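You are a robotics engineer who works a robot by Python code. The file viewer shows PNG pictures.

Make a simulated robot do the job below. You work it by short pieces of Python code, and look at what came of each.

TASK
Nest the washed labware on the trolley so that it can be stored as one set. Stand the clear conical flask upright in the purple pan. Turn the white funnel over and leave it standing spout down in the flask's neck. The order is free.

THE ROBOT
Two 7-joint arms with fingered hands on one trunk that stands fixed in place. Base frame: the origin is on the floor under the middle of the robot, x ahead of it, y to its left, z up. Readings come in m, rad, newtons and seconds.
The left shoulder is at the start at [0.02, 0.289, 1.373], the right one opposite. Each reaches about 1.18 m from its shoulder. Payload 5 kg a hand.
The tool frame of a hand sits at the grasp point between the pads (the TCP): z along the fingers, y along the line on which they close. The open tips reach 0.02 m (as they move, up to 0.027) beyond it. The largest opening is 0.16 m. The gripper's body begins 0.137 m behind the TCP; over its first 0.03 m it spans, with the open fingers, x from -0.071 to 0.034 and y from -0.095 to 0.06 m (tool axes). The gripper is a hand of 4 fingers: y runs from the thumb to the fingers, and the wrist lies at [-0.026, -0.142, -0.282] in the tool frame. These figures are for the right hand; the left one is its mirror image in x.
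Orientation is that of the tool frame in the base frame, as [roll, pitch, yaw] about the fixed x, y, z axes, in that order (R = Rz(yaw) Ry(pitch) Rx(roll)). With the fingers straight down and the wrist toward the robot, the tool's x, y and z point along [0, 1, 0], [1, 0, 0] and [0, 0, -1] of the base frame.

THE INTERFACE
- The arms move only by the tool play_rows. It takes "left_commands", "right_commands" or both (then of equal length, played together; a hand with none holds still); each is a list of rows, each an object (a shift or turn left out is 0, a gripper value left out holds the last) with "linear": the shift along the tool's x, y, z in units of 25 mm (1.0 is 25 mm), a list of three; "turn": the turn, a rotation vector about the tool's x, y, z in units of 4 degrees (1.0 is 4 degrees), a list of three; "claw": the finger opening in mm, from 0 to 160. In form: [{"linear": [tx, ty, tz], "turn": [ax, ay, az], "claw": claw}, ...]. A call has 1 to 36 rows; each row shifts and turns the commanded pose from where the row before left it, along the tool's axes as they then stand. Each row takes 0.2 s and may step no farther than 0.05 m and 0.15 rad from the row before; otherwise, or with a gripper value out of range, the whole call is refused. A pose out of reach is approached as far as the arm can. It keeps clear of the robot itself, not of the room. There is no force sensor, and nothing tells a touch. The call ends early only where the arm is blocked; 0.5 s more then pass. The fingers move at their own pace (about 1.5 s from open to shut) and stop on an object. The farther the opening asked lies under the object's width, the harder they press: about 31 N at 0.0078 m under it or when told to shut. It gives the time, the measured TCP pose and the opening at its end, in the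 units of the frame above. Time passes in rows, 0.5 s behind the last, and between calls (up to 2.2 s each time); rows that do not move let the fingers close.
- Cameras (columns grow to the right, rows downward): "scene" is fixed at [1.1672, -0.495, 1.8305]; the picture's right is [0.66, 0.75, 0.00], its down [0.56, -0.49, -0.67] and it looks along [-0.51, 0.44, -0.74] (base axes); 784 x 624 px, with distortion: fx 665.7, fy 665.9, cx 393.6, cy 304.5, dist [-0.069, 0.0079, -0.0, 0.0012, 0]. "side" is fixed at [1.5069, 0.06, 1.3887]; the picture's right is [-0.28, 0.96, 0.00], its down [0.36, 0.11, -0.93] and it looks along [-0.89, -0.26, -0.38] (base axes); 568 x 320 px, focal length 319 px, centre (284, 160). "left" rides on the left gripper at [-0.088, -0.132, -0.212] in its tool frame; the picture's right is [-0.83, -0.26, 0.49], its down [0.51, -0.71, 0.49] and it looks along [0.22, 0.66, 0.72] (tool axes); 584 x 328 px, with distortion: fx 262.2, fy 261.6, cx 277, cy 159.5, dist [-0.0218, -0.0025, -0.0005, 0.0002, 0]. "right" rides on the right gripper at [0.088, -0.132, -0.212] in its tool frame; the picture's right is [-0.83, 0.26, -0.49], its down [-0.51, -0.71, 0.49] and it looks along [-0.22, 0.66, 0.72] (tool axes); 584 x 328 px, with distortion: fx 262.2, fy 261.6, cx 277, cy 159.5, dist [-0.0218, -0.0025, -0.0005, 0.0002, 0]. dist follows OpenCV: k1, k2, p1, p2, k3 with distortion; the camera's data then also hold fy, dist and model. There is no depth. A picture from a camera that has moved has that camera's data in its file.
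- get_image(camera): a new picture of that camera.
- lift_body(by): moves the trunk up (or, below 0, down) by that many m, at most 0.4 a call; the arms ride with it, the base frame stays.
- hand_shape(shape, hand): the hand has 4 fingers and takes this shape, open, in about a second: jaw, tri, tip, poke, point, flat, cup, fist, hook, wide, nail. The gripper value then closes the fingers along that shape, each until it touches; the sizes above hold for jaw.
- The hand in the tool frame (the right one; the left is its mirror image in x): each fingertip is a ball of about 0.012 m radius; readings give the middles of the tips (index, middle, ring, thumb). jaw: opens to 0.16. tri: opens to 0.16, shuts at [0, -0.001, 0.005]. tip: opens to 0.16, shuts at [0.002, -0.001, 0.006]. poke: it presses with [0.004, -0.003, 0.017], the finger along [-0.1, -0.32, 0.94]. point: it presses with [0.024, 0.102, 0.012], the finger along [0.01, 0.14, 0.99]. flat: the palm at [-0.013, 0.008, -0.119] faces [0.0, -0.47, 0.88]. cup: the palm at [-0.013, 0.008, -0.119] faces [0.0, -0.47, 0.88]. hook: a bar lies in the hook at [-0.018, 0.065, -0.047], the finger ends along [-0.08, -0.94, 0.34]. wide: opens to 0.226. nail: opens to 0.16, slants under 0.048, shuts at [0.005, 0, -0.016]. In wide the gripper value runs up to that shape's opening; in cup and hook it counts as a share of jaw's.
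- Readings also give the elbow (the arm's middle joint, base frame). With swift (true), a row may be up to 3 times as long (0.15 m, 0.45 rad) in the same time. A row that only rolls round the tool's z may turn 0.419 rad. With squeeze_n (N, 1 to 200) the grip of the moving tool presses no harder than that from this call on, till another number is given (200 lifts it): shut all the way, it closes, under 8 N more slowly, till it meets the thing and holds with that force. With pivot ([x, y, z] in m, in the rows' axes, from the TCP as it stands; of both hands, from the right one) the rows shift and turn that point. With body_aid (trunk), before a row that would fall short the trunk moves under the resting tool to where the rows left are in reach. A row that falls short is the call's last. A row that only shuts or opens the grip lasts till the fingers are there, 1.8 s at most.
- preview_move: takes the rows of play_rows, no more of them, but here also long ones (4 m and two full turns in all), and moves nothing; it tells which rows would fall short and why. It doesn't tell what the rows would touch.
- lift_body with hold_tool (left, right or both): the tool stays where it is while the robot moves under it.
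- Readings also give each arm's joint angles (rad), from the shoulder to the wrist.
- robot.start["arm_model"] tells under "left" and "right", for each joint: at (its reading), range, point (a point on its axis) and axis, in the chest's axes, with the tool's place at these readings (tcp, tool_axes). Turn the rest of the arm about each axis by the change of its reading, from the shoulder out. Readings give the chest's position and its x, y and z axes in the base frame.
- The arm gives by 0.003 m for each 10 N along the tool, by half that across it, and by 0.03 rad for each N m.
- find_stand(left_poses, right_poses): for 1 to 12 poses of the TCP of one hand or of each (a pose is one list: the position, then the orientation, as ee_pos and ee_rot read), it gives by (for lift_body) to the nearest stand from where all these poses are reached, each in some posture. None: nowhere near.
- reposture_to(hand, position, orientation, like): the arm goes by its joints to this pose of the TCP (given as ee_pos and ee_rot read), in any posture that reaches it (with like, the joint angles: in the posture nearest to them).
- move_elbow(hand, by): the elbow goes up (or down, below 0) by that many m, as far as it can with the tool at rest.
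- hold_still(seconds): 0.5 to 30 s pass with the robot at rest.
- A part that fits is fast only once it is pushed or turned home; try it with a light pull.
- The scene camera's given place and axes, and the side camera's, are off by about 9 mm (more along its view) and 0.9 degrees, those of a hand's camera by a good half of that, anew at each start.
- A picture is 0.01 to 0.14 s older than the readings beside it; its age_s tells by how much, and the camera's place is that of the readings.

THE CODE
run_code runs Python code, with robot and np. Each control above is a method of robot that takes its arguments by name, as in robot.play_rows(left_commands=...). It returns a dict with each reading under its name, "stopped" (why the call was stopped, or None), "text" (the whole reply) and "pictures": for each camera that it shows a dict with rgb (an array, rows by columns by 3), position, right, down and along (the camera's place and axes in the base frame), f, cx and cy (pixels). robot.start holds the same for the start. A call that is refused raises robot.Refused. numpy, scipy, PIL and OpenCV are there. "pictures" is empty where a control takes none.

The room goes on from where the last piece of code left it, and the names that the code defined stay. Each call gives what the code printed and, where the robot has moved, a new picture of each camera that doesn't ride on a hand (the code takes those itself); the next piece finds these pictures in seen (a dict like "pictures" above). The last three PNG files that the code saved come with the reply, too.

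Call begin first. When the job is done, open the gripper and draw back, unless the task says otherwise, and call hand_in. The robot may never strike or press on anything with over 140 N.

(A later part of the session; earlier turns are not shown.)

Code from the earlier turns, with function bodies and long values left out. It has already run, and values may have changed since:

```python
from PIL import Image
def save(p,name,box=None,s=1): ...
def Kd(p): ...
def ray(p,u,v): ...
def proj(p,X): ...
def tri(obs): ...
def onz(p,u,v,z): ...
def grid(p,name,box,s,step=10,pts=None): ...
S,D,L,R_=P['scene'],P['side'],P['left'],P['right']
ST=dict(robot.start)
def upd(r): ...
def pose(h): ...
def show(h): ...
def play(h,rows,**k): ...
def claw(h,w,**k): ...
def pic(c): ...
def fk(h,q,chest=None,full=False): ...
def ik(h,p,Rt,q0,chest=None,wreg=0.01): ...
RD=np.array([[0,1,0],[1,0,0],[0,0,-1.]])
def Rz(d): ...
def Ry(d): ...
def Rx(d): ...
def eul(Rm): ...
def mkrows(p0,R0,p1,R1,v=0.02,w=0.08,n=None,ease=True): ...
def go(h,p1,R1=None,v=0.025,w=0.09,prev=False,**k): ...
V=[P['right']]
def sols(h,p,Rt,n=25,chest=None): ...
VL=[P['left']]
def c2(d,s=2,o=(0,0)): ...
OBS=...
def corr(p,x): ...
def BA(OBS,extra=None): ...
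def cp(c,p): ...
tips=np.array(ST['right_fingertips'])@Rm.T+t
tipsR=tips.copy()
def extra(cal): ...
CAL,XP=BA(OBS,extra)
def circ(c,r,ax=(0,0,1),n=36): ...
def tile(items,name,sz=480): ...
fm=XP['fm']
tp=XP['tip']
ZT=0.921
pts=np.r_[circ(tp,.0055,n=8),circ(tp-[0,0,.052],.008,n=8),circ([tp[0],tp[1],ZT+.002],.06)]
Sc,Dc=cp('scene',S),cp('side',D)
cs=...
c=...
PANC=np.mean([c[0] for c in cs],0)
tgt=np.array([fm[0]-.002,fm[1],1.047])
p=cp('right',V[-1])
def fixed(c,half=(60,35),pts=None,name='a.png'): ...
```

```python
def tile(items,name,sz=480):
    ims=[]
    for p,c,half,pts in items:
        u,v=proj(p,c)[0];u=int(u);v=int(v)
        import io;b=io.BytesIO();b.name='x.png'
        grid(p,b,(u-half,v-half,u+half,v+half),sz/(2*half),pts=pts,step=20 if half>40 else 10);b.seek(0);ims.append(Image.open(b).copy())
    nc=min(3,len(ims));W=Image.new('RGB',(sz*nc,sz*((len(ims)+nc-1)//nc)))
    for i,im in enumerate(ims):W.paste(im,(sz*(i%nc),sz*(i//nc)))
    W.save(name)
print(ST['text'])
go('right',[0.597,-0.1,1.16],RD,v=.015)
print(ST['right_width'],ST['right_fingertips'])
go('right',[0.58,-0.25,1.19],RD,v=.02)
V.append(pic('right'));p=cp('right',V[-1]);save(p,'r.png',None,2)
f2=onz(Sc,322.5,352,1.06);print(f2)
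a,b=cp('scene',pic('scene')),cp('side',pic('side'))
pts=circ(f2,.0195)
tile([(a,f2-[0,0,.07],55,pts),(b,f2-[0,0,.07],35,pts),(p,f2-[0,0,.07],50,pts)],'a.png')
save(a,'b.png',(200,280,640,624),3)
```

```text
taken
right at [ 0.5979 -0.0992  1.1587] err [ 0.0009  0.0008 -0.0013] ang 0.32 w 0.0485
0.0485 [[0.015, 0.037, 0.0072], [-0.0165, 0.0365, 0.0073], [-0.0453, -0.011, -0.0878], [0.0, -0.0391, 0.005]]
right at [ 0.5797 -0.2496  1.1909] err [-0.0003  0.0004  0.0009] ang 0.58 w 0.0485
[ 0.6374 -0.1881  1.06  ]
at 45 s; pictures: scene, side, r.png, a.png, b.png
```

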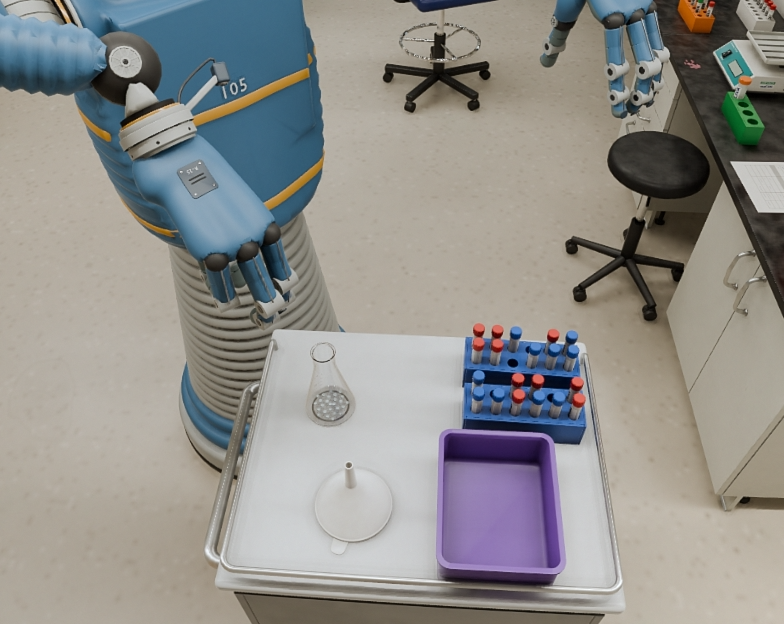

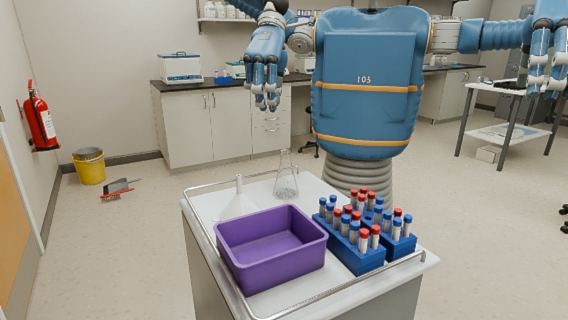

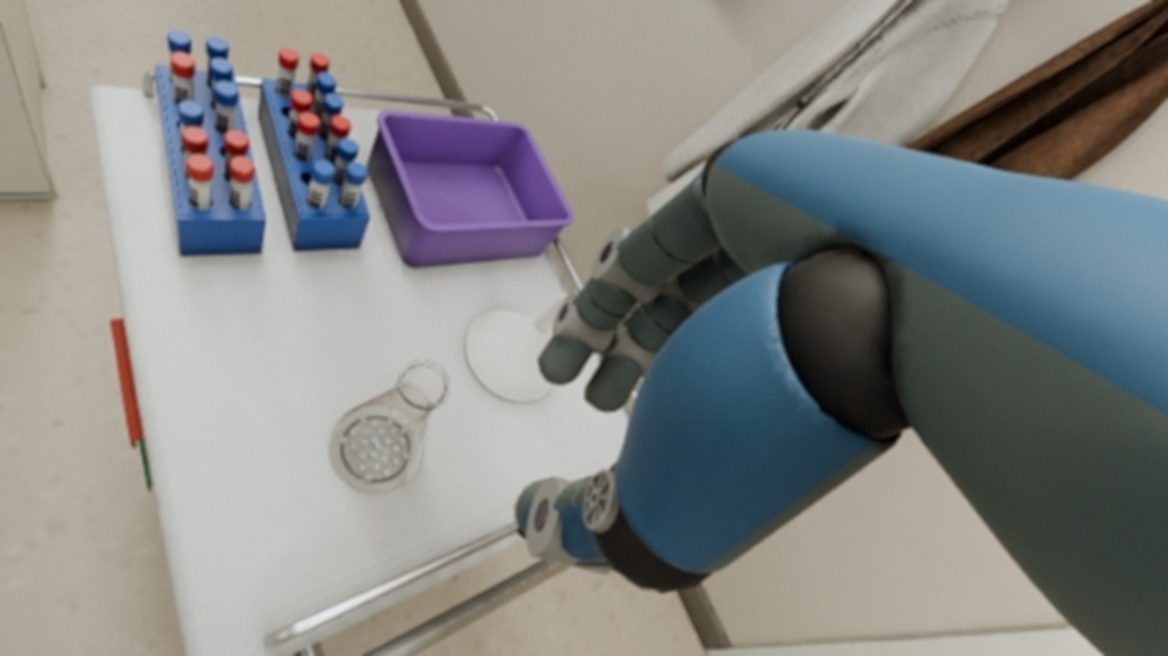

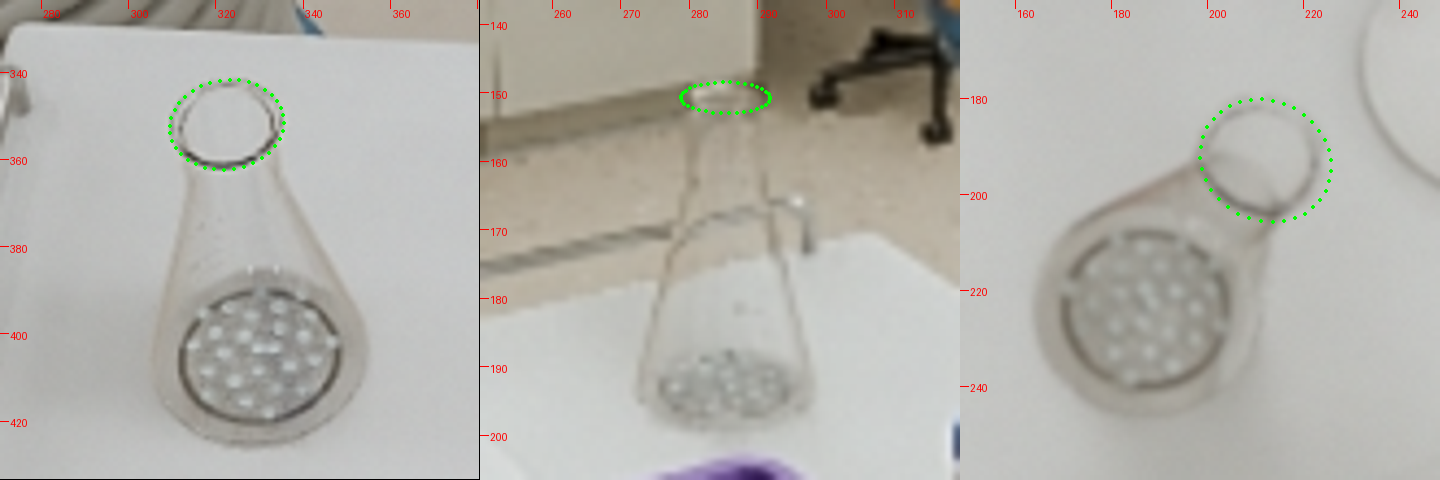

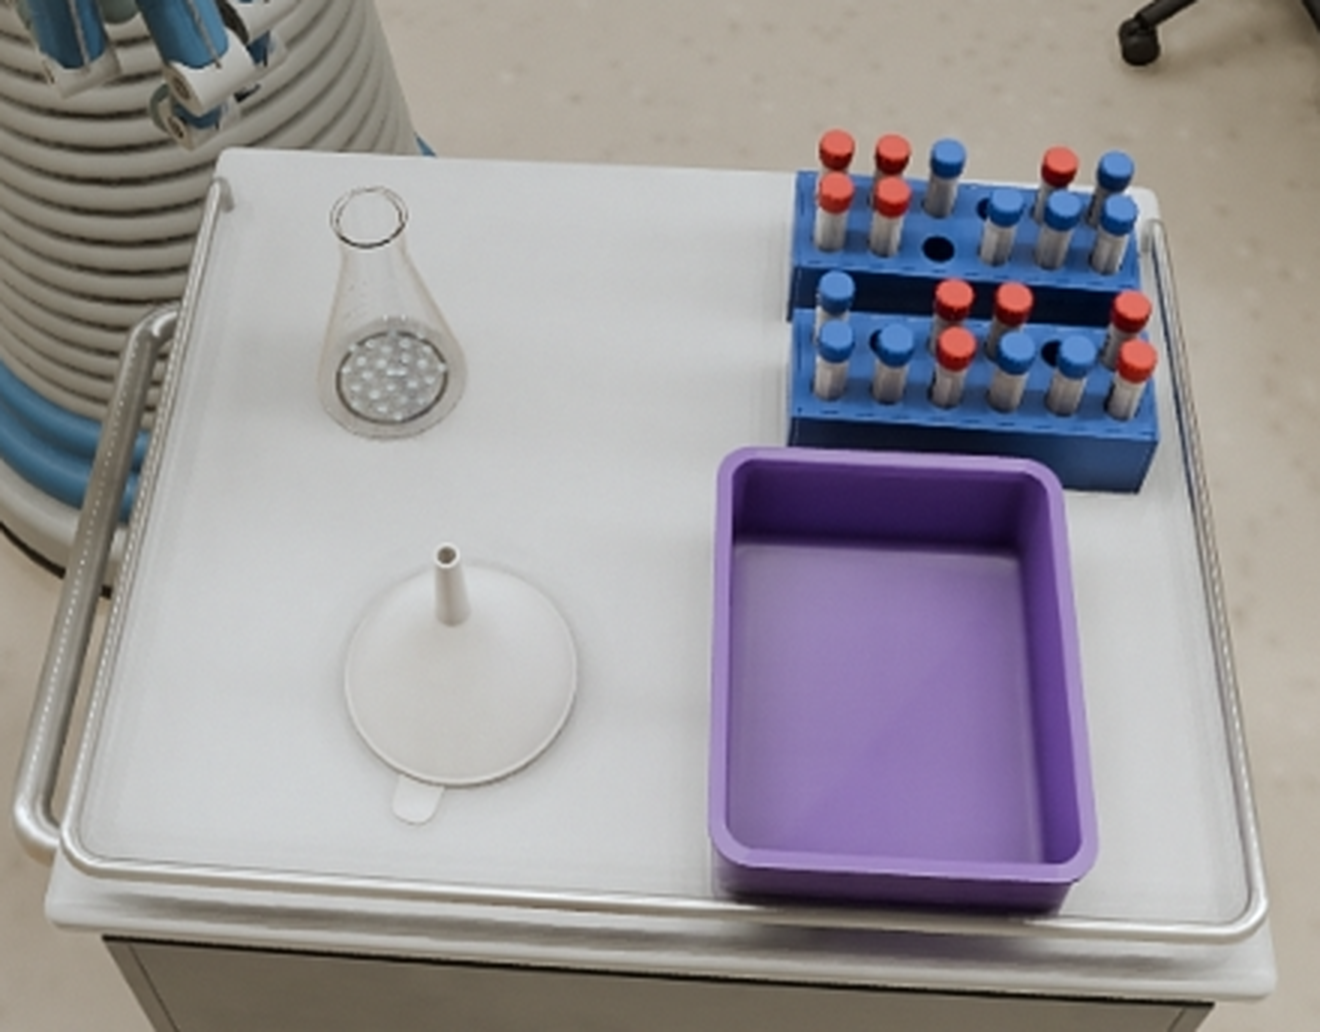

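```python
def ft(h): 
    T=np.array(ST[h+'_fingertips']);return np.round(T[[0,1,3]],4).tolist(),ST[h+'_width'],ST['time_s']
claw('right',90);print(ft('right'))
claw('right',50);print(ft('right'))
upd(robot.hold_still(seconds=.5));print(ft('right'))
claw('right',90);print(ft('right'))
play('right',[{'claw':50,'linear':[0,0,-.02]}]);print(ft('right'))
upd(robot.hold_still(seconds=.5));print(ft('right'))
claw('right',90);print(ft('right'))
play('right',[{'claw':w} for w in (82,74,66,58,50)]);print(ft('right'))
upd(robot.hold_still(seconds=.5));print(ft('right'))
claw('right',90);print(ft('right'))
```

```text
([[0.015, 0.0575, 0.0076], [-0.0149, 0.0572, 0.0068], [0.0, -0.059, 0.0053]], 0.0882, 45.6)
([[0.0152, 0.0367, 0.0058], [-0.0167, 0.0371, 0.0058], [0.0006, -0.0382, 0.0049]], 0.0509, 47.1)
([[0.0152, 0.0367, 0.0058], [-0.0167, 0.0371, 0.0058], [0.0006, -0.0382, 0.0049]], 0.0507, 47.6)
([[0.0154, 0.0569, 0.0054], [-0.0143, 0.0572, 0.0063], [-0.0001, -0.0592, 0.005]], 0.0864, 48.5)
([[0.0145, 0.0359, 0.0061], [-0.016, 0.0365, 0.0059], [-0.0003, -0.037, 0.0053]], 0.0475, 50.0)
([[0.0145, 0.0359, 0.0061], [-0.0153, 0.0372, 0.0056], [-0.0005, -0.0381, 0.0052]], 0.0481, 50.5)
([[0.0147, 0.0559, 0.0066], [-0.016, 0.0571, 0.0063], [0.0, -0.0592, 0.0044]], 0.0894, 51.4)
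([[0.0164, 0.0371, 0.0065], [-0.0161, 0.037, 0.0064], [0.0, -0.0387, 0.0043]], 0.0467, 54.7)
([[0.0164, 0.0371, 0.0065], [-0.0161, 0.037, 0.0064], [0.0, -0.0387, 0.0043]], 0.0485, 55.2)
([[0.0167, 0.057, 0.007], [-0.0151, 0.057, 0.0067], [0.0007, -0.0589, 0.0049]], 0.0883, 56.1)
at 56 s; pictures: scene, side
```

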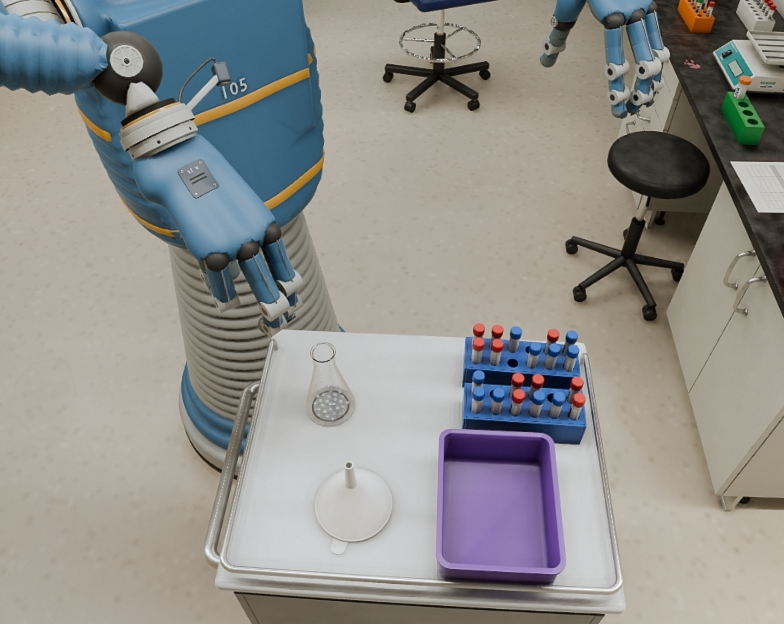

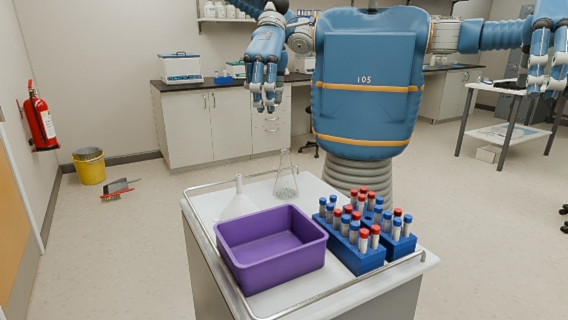

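```python
f2,e=tri([(Sc,322.6,352),(Dc,285,150.8),(cp('right',V[-1]),211.3,192.3)]);print(f2,e)
its=[]
for z in(1.11,1.08,1.06,1.048):
    go('right',[f2[0]-.002,f2[1],z],RD,v=.01)
    p=cp('right',pic('right'));its.append((p,f2,60,circ(f2,.0195)))
its.append((cp('scene',pic('scene')),f2,60,circ(f2,.0195)));its.append((cp('side',pic('side')),f2,35,circ(f2,.0195)))
tile(its,'a.png');print(ft('right'))
```

```text
[ 0.6375 -0.1878  1.0597] [array([0.1, 0. ]), array([0.4, 0. ]), array([0.9, 0.3])]
right at [ 0.6341 -0.1899  1.1095] err [-0.0014 -0.0021 -0.0005] ang 0.43 w 0.0884
right at [ 0.6349 -0.1864  1.0792] err [-0.0006  0.0014 -0.0008] ang 0.16 w 0.0884
right at [ 0.6348 -0.1868  1.0601] err [-0.0007  0.001   0.0001] ang 0.16 w 0.0884
right at [ 0.6365 -0.1873  1.0487] err [0.001  0.0005 0.0007] ang 0.52 w 0.0884
([[0.0167, 0.057, 0.007], [-0.0151, 0.057, 0.0067], [0.0007, -0.0589, 0.0049]], 0.0884, 62.4)
at 62 s; pictures: scene, side, a.png
```

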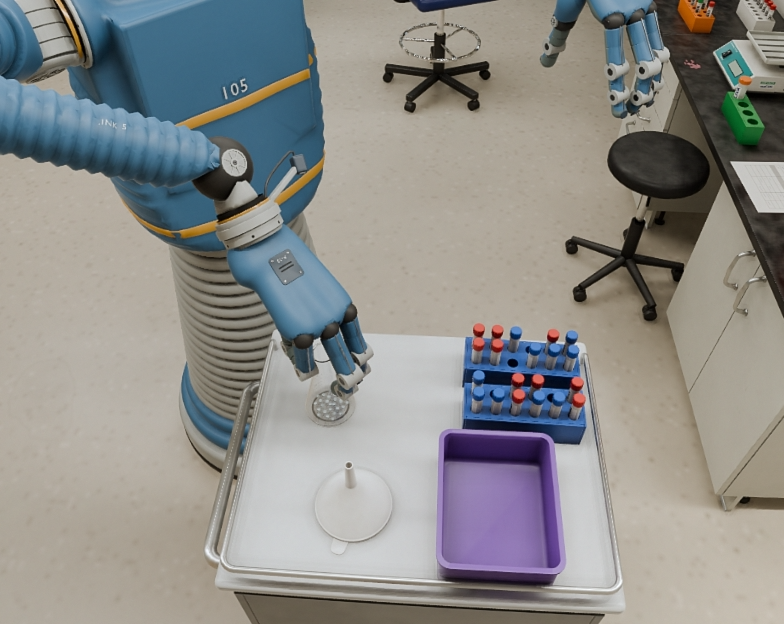

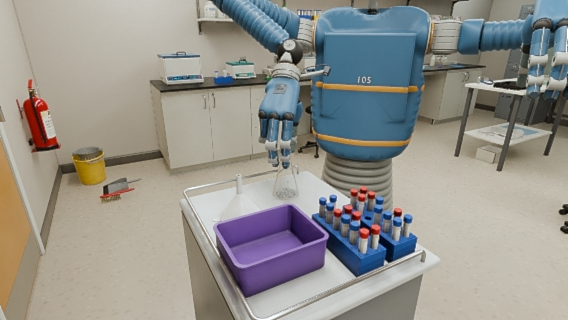

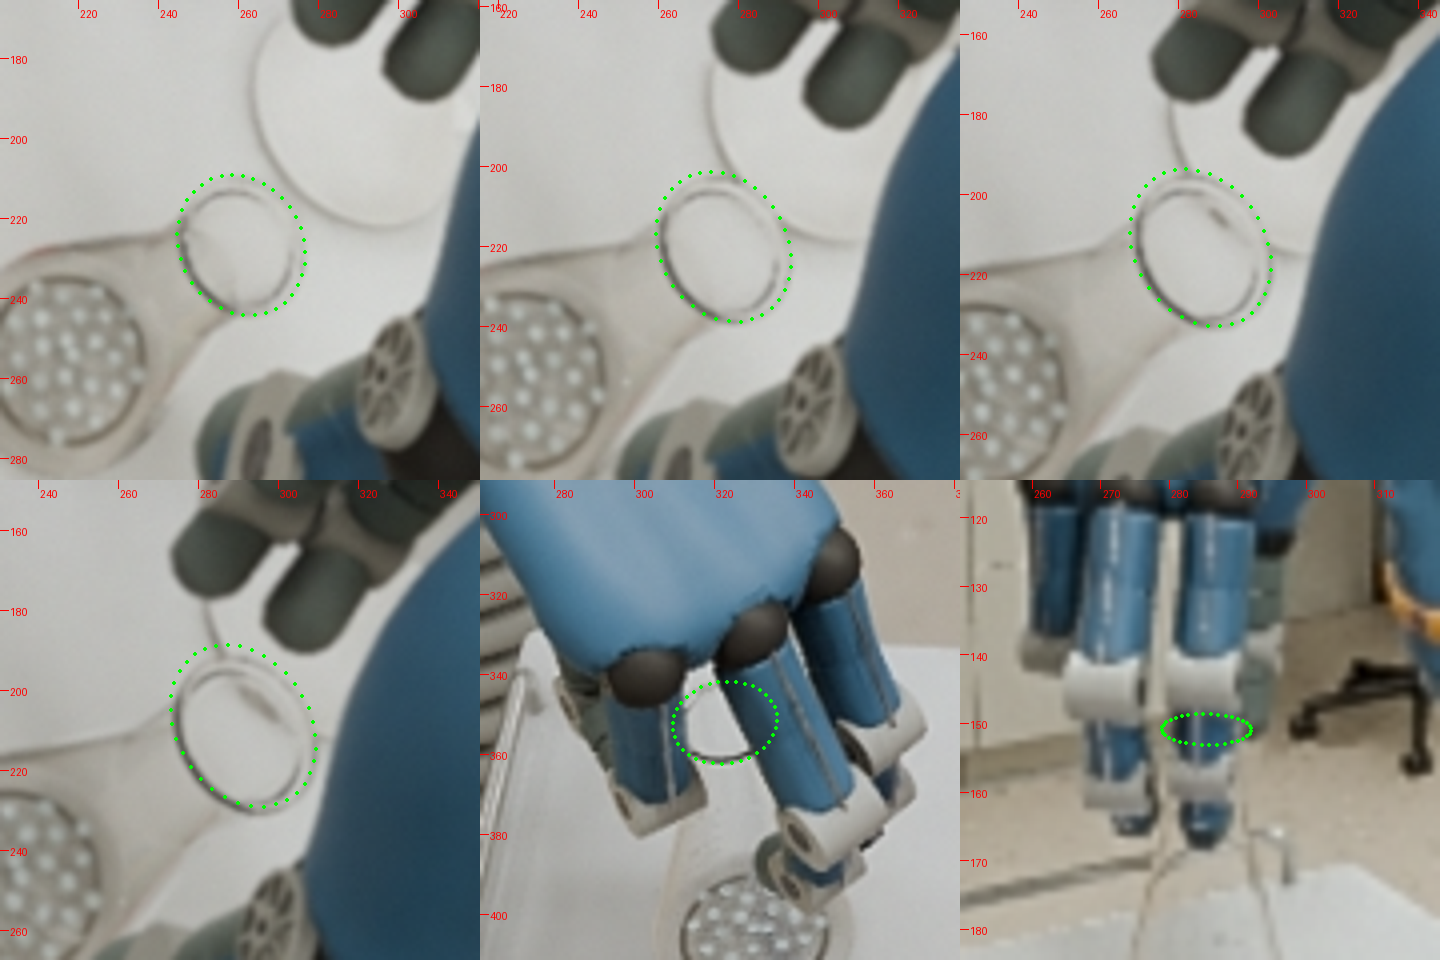

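```python
its=[]
for w in(75,62,52):
    claw('right',w,squeeze_n=6);print(ft('right'))
    p=cp('right',pic('right'));its.append((p,f2,60,circ(f2,.0195)))
tile(its,'a.png')
```

```text
([[0.016, 0.0503, 0.0068], [-0.0162, 0.0502, 0.0061], [-0.0005, -0.0512, 0.0042]], 0.0751, 63.7)
([[0.0148, 0.0411, 0.0071], [-0.0156, 0.0436, 0.0067], [0.0002, -0.0452, 0.0045]], 0.0614, 64.9)
([[0.016, 0.0382, 0.0059], [-0.0155, 0.038, 0.0062], [-0.0001, -0.0397, 0.0047]], 0.0525, 66.0)
at 66 s; pictures: scene, side, a.png
```

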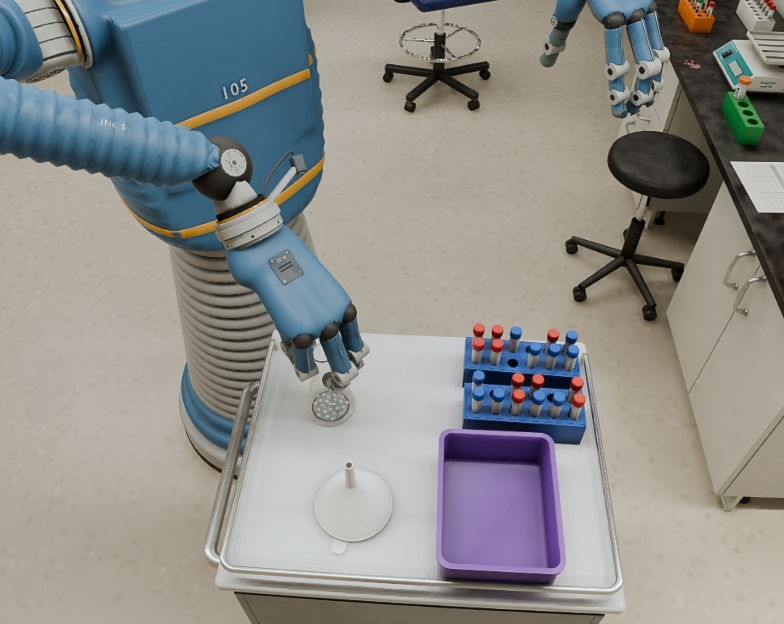

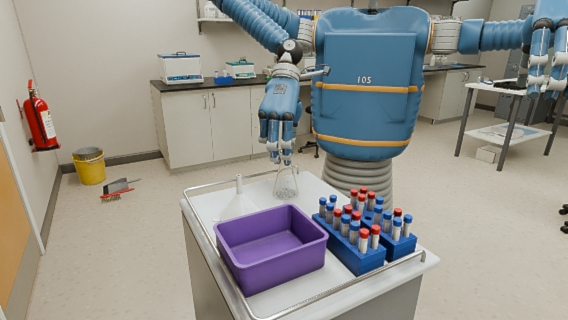

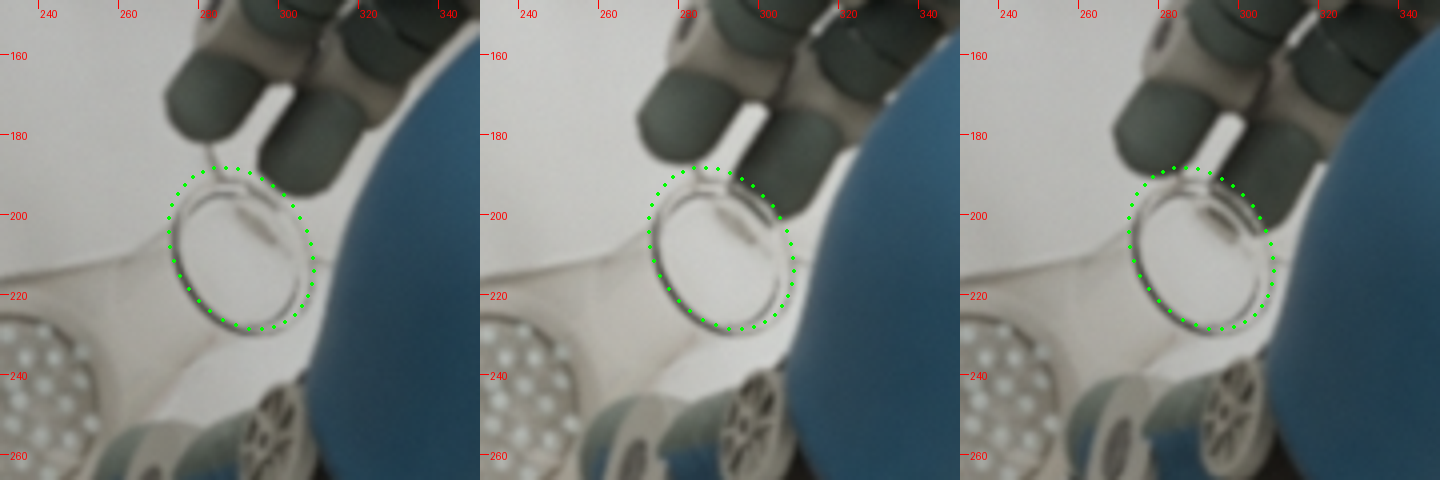

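```python
its=[]
for w in(42,34,20):
    claw('right',w,squeeze_n=6);print(ft('right'))
    p=cp('right',pic('right'));its.append((p,f2,70,circ(f2,.0195)))
tile(its,'a.png');show('right')
```

```text
([[0.0155, 0.0311, 0.0059], [-0.0158, 0.031, 0.0061], [0.0009, -0.0319, 0.0034]], 0.0419, 67.0)
([[0.015, 0.0289, 0.0056], [-0.0147, 0.0287, 0.0071], [0.0004, -0.0305, 0.0048]], 0.0344, 68.5)
([[0.0151, 0.0261, 0.0059], [-0.0144, 0.0258, 0.006], [0.0001, -0.028, 0.0042]], 0.0305, 69.7)
right [0.6372, -0.1889, 1.0471] [-3.136, -0.006, 1.57] w 0.0305 q [2.138, 0.654, 0.787, 2.143, -2.164, -0.939, 1.716] elb [0.3441, -0.5419, 1.548] chest [0.0088, 0.0021, 1.3721]
at 70 s; pictures: scene, side, a.png
```

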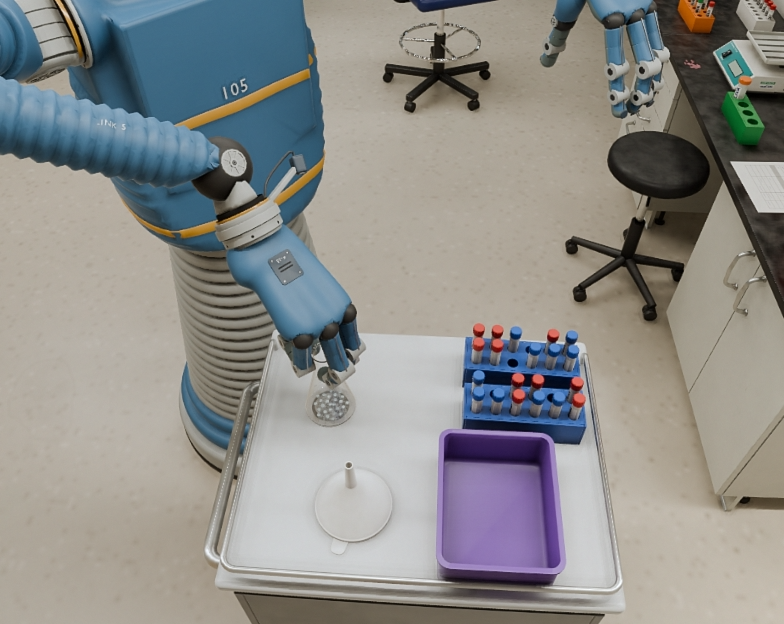

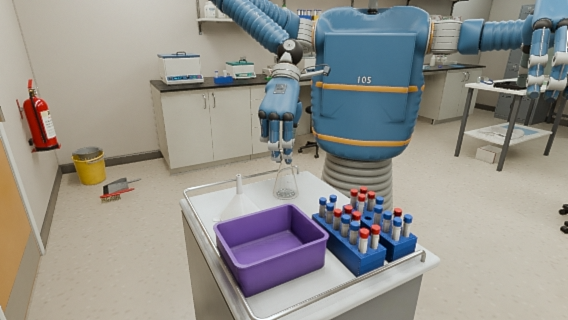

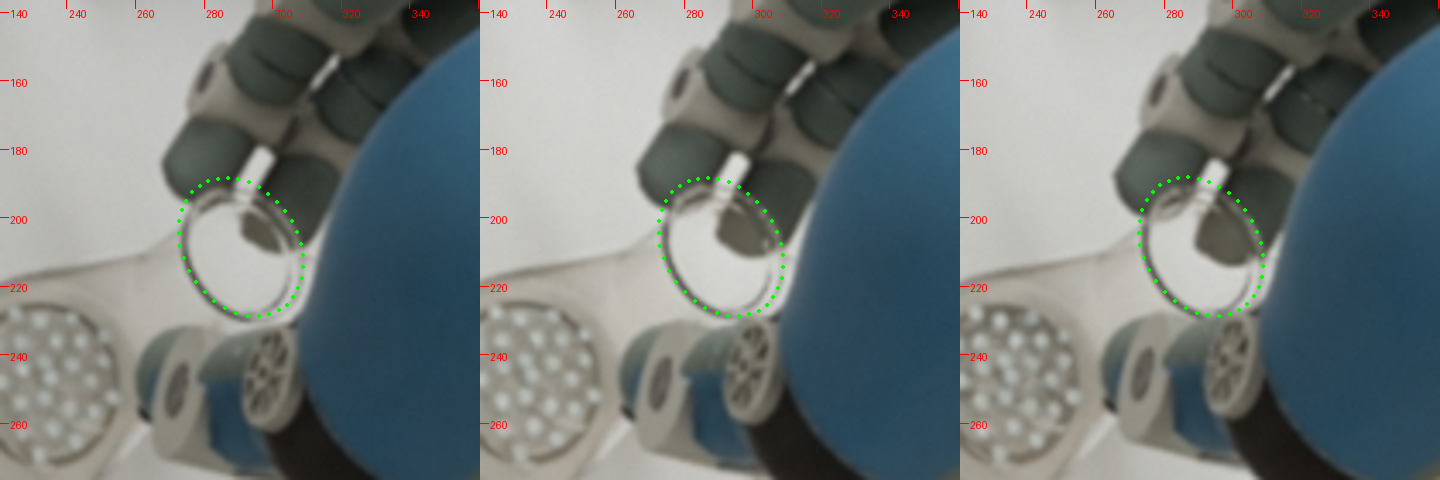

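```python
claw('right',10,squeeze_n=12);print(ft('right'));show('right')
G0=pose('right');pA=pic('right')
go('right',G0[0]+[0,0,.02],RD,v=.005);print(ft('right'))
pB=pic('right')
fmT=G0[1].T@(f2-G0[0]);print(fmT)
def inhand(h,x): t,Rm=pose(h);return t+Rm@x
c=inhand('right',fmT)
tile([(cp('right',pA),f2-[0,0,.05],70,circ(f2,.0195)),(cp('right',pB),c-[0,0,.05],70,circ(c,.0195)),(cp('side',pic('side')),c-[0,0,.07],40,circ(c,.0195))],'a.png')
```

```text
([[0.0151, 0.0261, 0.0059], [-0.0151, 0.0252, 0.0057], [0.0001, -0.0277, 0.0037]], 0.0281, 70.4)
right [0.6375, -0.1889, 1.0473] [-3.137, -0.006, 1.57] w 0.0281 q [2.138, 0.654, 0.787, 2.143, -2.166, -0.939, 1.717] elb [0.3441, -0.5419, 1.548] chest [0.0088, 0.0021, 1.3721]
right at [ 0.636  -0.1891  1.0689] err [-0.0015 -0.0002  0.0016] ang 0.12 w 0.0282
([[0.0151, 0.0261, 0.0059], [-0.0151, 0.0252, 0.0057], [0.0001, -0.0277, 0.0037]], 0.0282, 72.4)
[ 0.0012 -0.0001 -0.0124]
at 72 s; pictures: scene, side, a.png
```

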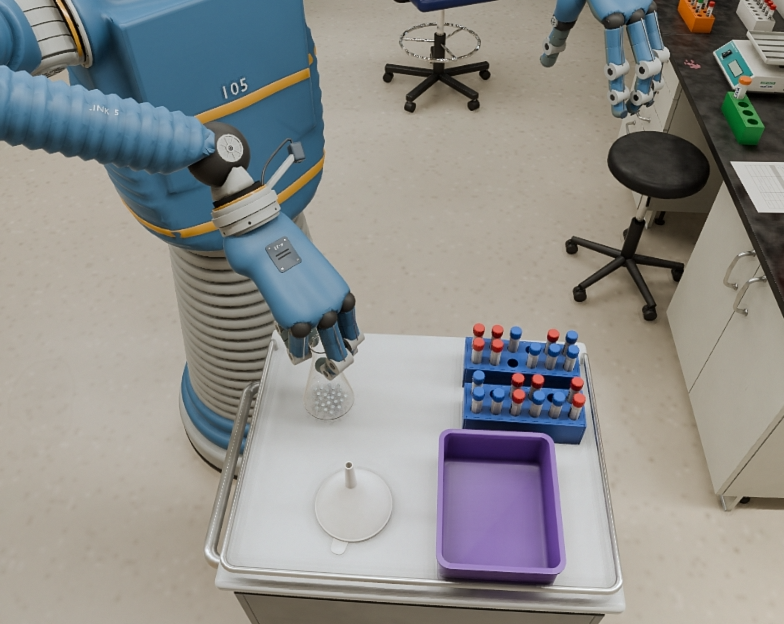

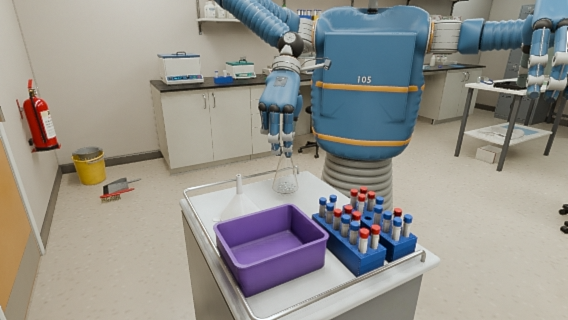

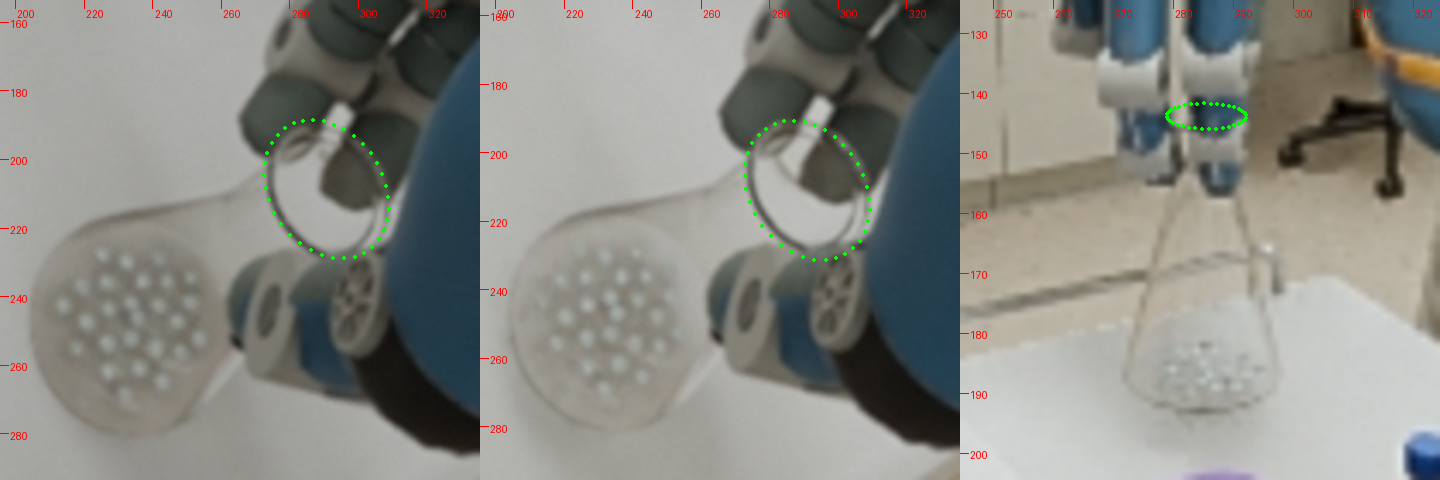

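```python
go('right',[0.64,-0.188,1.19],RD,v=.015)
go('right',[0.948,-0.134,1.19],RD,prev=True)
go('right',[0.948,-0.134,1.19],RD,v=.02);show('right');print(ft('right'))
pB=pic('right');V.append(pB);c=inhand('right',fmT)
grid(cp('right',pB),'r.png',(60,60,400,328),4,step=20,pts=np.r_[circ(c,.0195),circ([.948,-.134,.922],.04)])
grid(Sc,'a.png',(420,415,580,595),6)
```

```text
right at [ 0.6405 -0.1886  1.1901] err [ 0.0005 -0.0006  0.0001] ang 0.12 w 0.0282
every row is in reach
right fingertips at the last pose, as now bent (base frame): [[0.975, -0.12, 1.185], [0.974, -0.15, 1.185], [0.941, -0.18, 1.294], [0.922, -0.135, 1.187]]
right at [ 0.9514 -0.135   1.1909] err [ 0.0034 -0.001   0.0009] ang 0.19 w 0.0275
right [0.9514, -0.135, 1.1909] [3.14, -0.003, 1.571] w 0.0275 q [1.944, 0.251, 1.031, 0.981, -1.463, -0.911, 0.773] elb [0.4371, -0.3689, 1.519] chest [0.0115, 0.0029, 1.3715]
([[0.0151, 0.0261, 0.0059], [-0.0163, 0.0239, 0.0064], [0.0001, -0.0277, 0.0037]], 0.0275, 80.2)
at 80 s; pictures: scene, side, r.png, a.png
```

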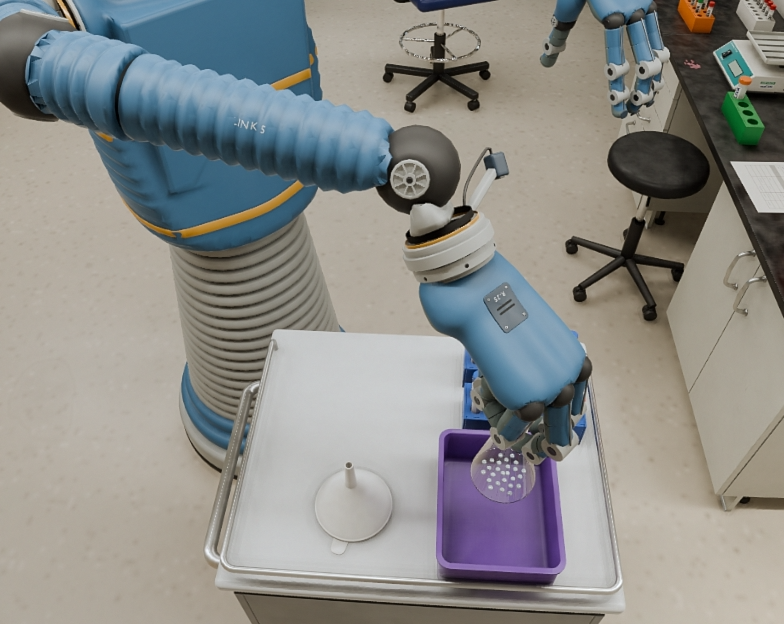

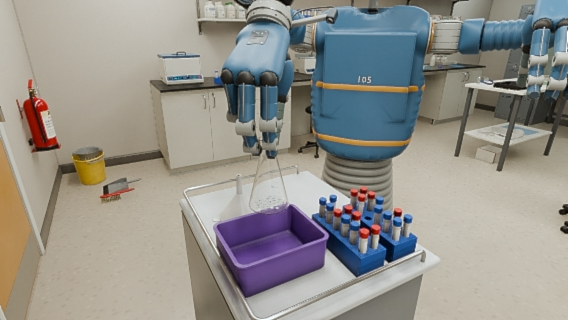

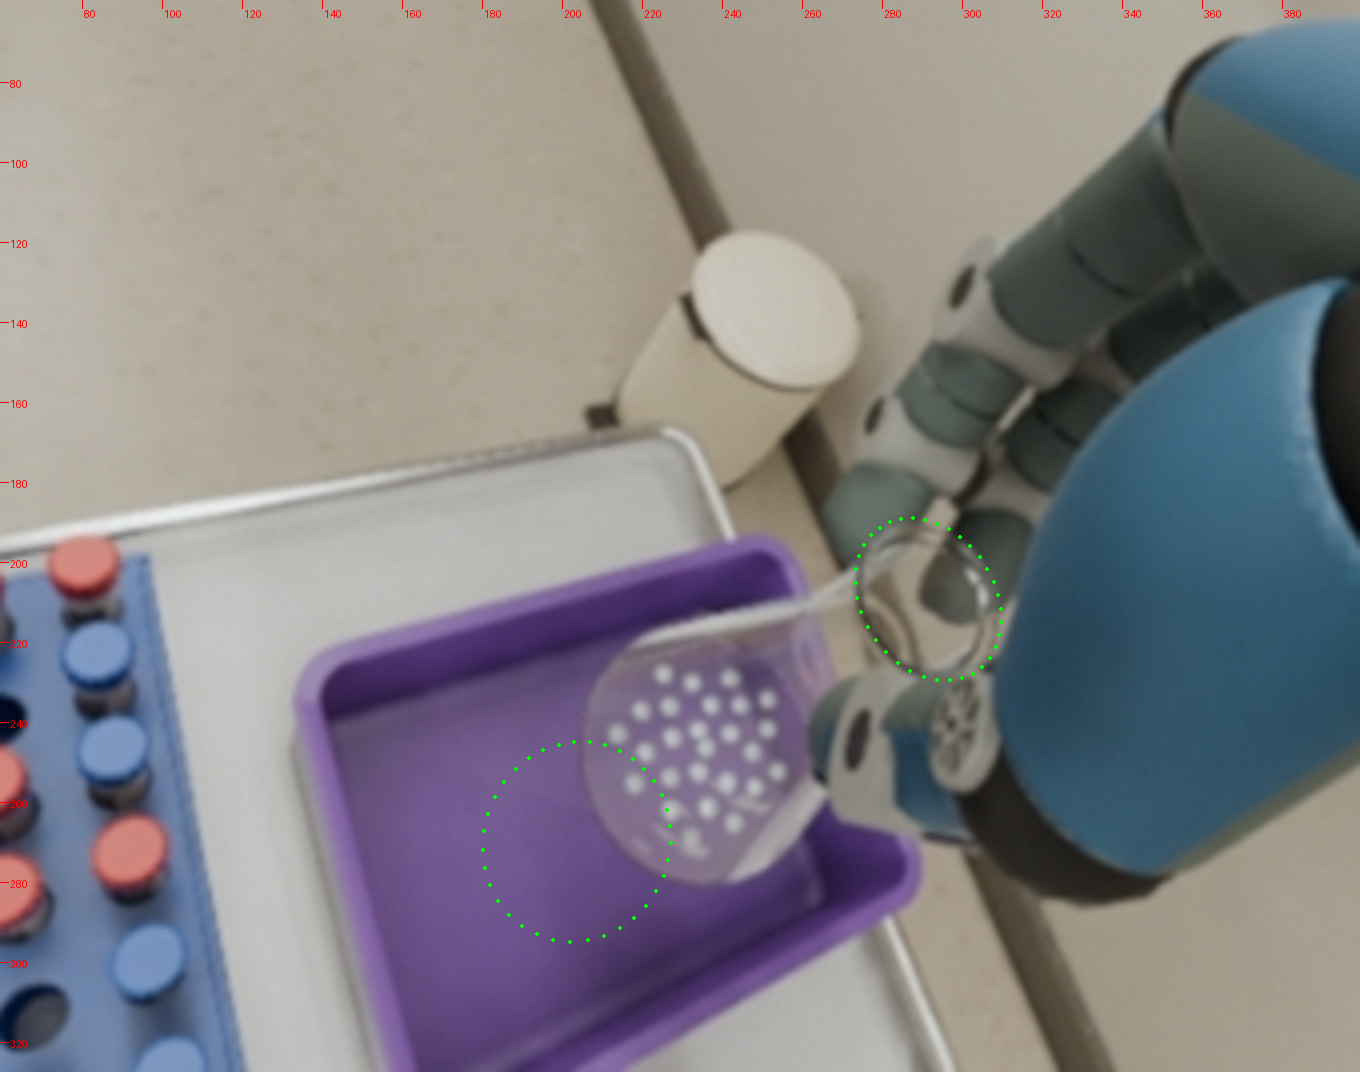

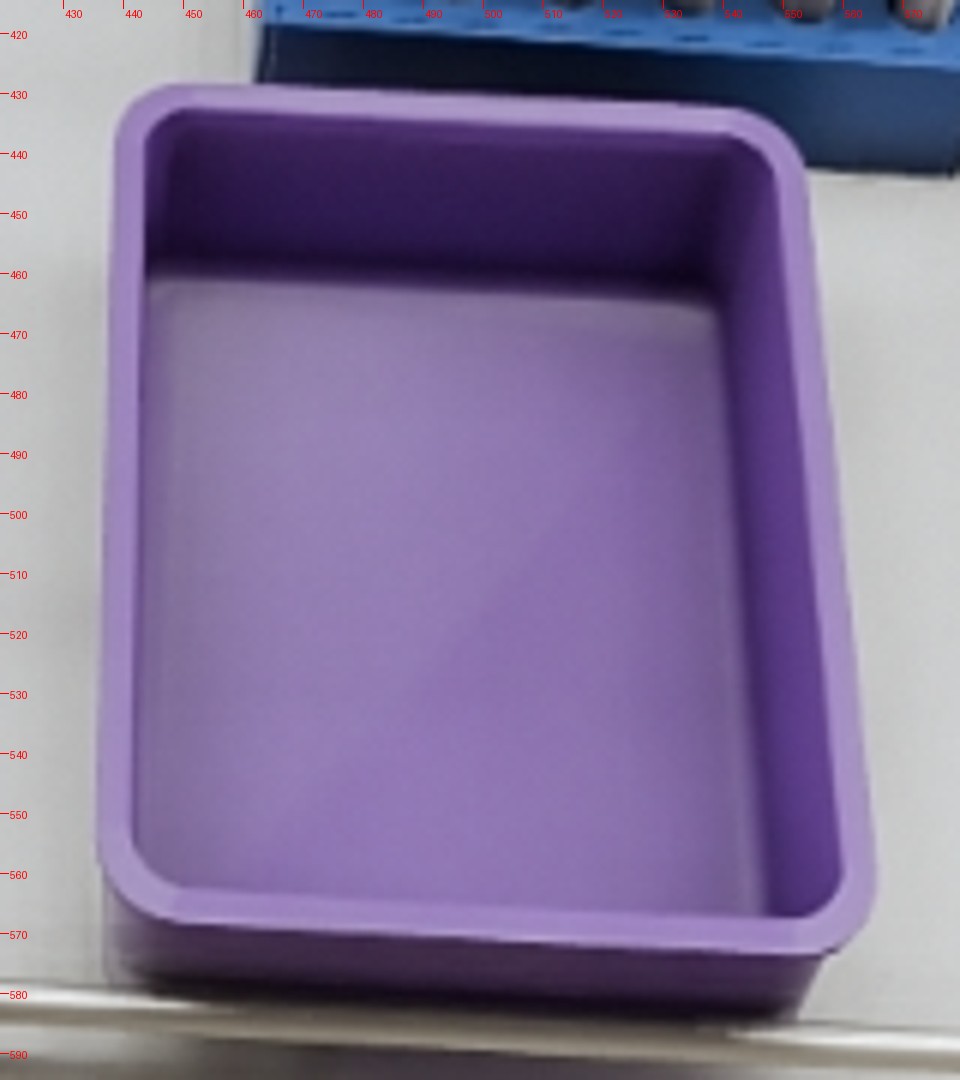

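```python
go('right',[0.950,-0.134,1.075],RD,v=.012)
go('right',[0.950,-0.134,1.060],RD,v=.005)
its=[]
def rel(h,d,**k):
    t,Rm=pose(h);return play(h,[{'linear':(Rm.T@np.array(d)/.025).tolist()}],**k)
for i in range(6):
    rel('right',[0,0,-.0015]);print(ST['right_ee_pos'],ST['right_ee_rot'],ft('right'))
    c=inhand('right',fmT);its.append((cp('right',pic('right')),c-[0,0,.06],65,circ(c,.0195)))
tile(its,'a.png')
```

```text
right at [ 0.9484 -0.1331  1.0745] err [-0.0016  0.0009 -0.0005] ang 0.22 w 0.0274
right at [ 0.9495 -0.1356  1.0605] err [-0.0005 -0.0016  0.0005] ang 0.39 w 0.0274
[0.9493, -0.1336, 1.0591] [-3.137, -0.005, 1.571] ([[0.0151, 0.0261, 0.0059], [-0.0163, 0.0239, 0.0064], [-0.0009, -0.0263, 0.0043]], 0.0274, 84.9)
[0.9502, -0.1349, 1.058] [-3.137, -0.005, 1.571] ([[0.0151, 0.0261, 0.0059], [-0.0163, 0.0239, 0.0064], [-0.0009, -0.0263, 0.0043]], 0.0274, 85.4)
[0.9487, -0.134, 1.0543] [-3.137, -0.005, 1.571] ([[0.0151, 0.0261, 0.0059], [-0.0163, 0.0239, 0.0064], [-0.0009, -0.0263, 0.0043]], 0.0274, 85.9)
[0.9481, -0.1347, 1.0547] [-3.137, -0.005, 1.571] ([[0.0151, 0.0261, 0.0059], [-0.0163, 0.0239, 0.0064], [-0.0009, -0.0263, 0.0043]], 0.0274, 86.5)
[0.9488, -0.136, 1.0529] [-3.137, -0.005, 1.571] ([[0.0151, 0.0261, 0.0059], [-0.0163, 0.0239, 0.0064], [-0.0009, -0.0263, 0.0043]], 0.0274, 87.0)
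[0.9489, -0.1361, 1.0527] [-3.137, -0.005, 1.571] ([[0.0151, 0.0261, 0.0059], [-0.0163, 0.0239, 0.0064], [-0.0009, -0.0263, 0.0043]], 0.0274, 87.4)
at 87 s; pictures: scene, side, a.png
```

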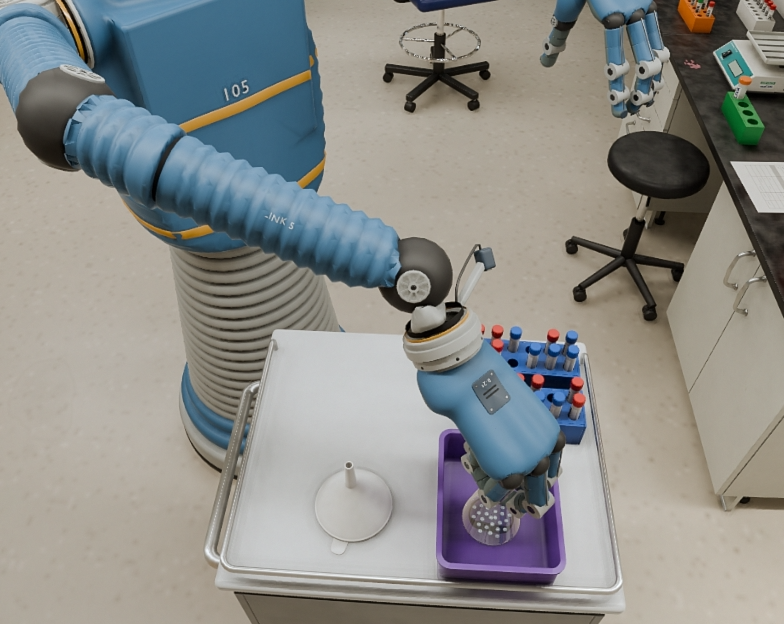

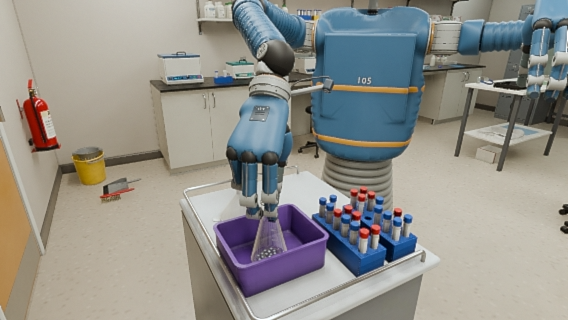

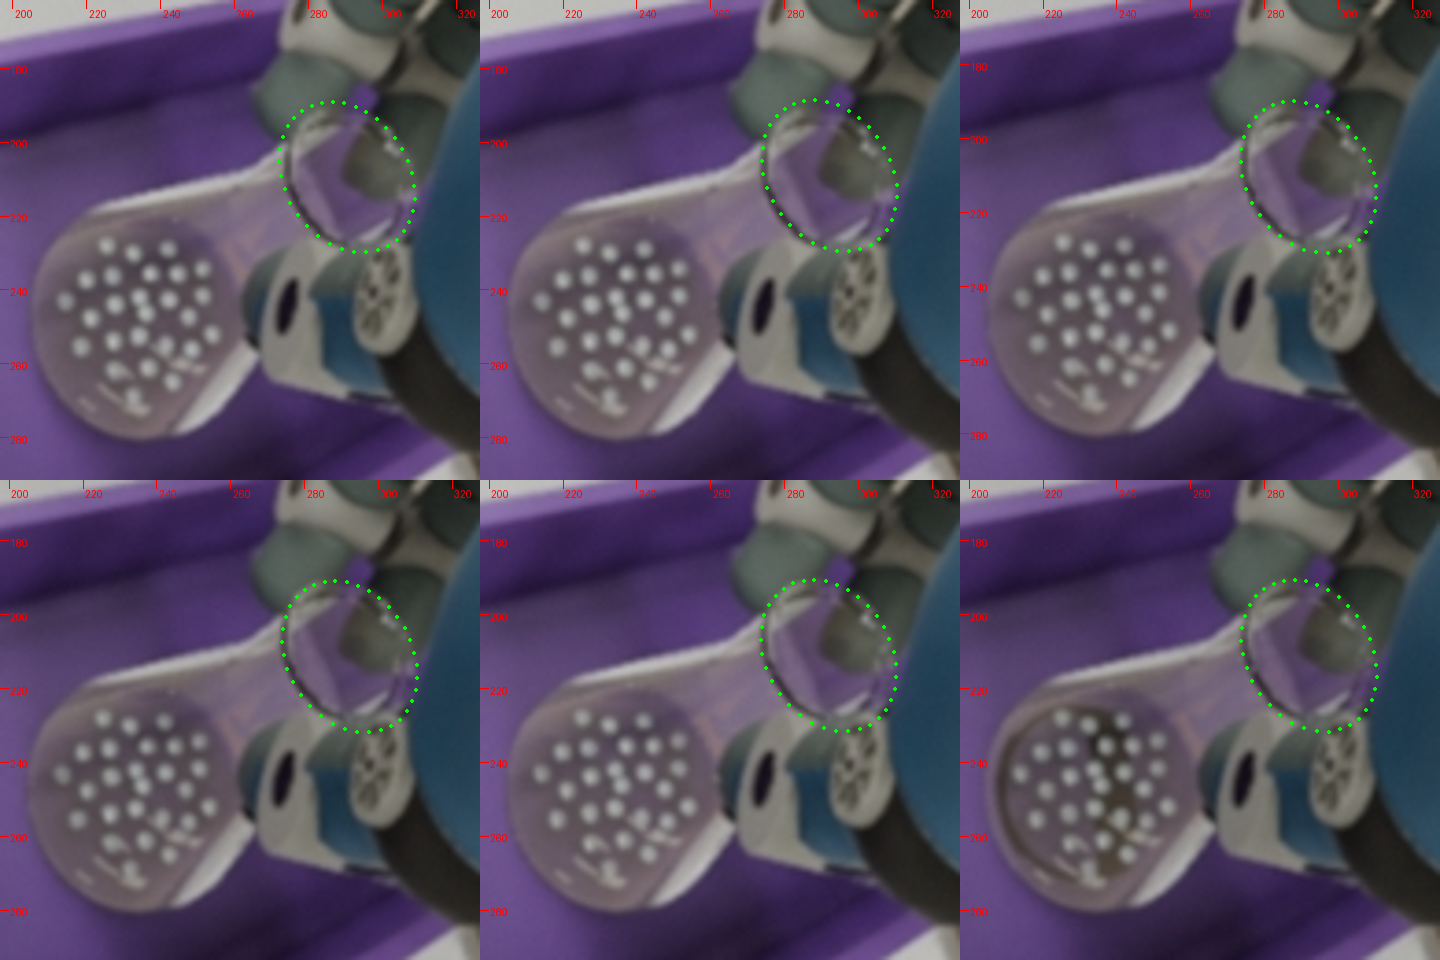

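```python
its=[]
rel('right',[0,0,-.001]);print(ST['right_ee_pos'])
c=inhand('right',fmT);its.append((cp('right',pic('right')),c-[0,0,.06],65,circ(c,.0195)))
play('right',[{'claw':w} for w in(36,48,65,85)]);print(ft('right'))
its.append((cp('right',pic('right')),c-[0,0,.06],65,circ(c,.0195)))
go('right',[.949,-.135,1.16],RD,v=.012)
V.append(pic('right'));its.append((cp('right',V[-1]),c-[0,0,.06],65,circ(c,.0195)))
go('right',[.78,-.36,1.25],RD,v=.025)
V.append(pic('right'));its.append((cp('right',V[-1]),c-[0,0,.06],65,circ(c,.0195)))
S2,D2=cp('scene',pic('scene')),cp('side',pic('side'))
its+=[(S2,c-[0,0,.06],65,circ(c,.0195)),(D2,c-[0,0,.06],50,circ(c,.0195))]
tile(its,'a.png');print(c)
```

```text
[0.9491, -0.136, 1.0525]
([[0.0168, 0.054, 0.0064], [-0.016, 0.0535, 0.0057], [0.0005, -0.0555, 0.0043]], 0.0813, 90.6)
right at [ 0.9475 -0.135   1.159 ] err [-0.0015  0.     -0.001 ] ang 0.27 w 0.0813
right at [ 0.782  -0.359   1.2534] err [0.002  0.001  0.0034] ang 0.18 w 0.0813
[ 0.9491 -0.1349  1.0649]
at 97 s; pictures: scene, side, a.png
```

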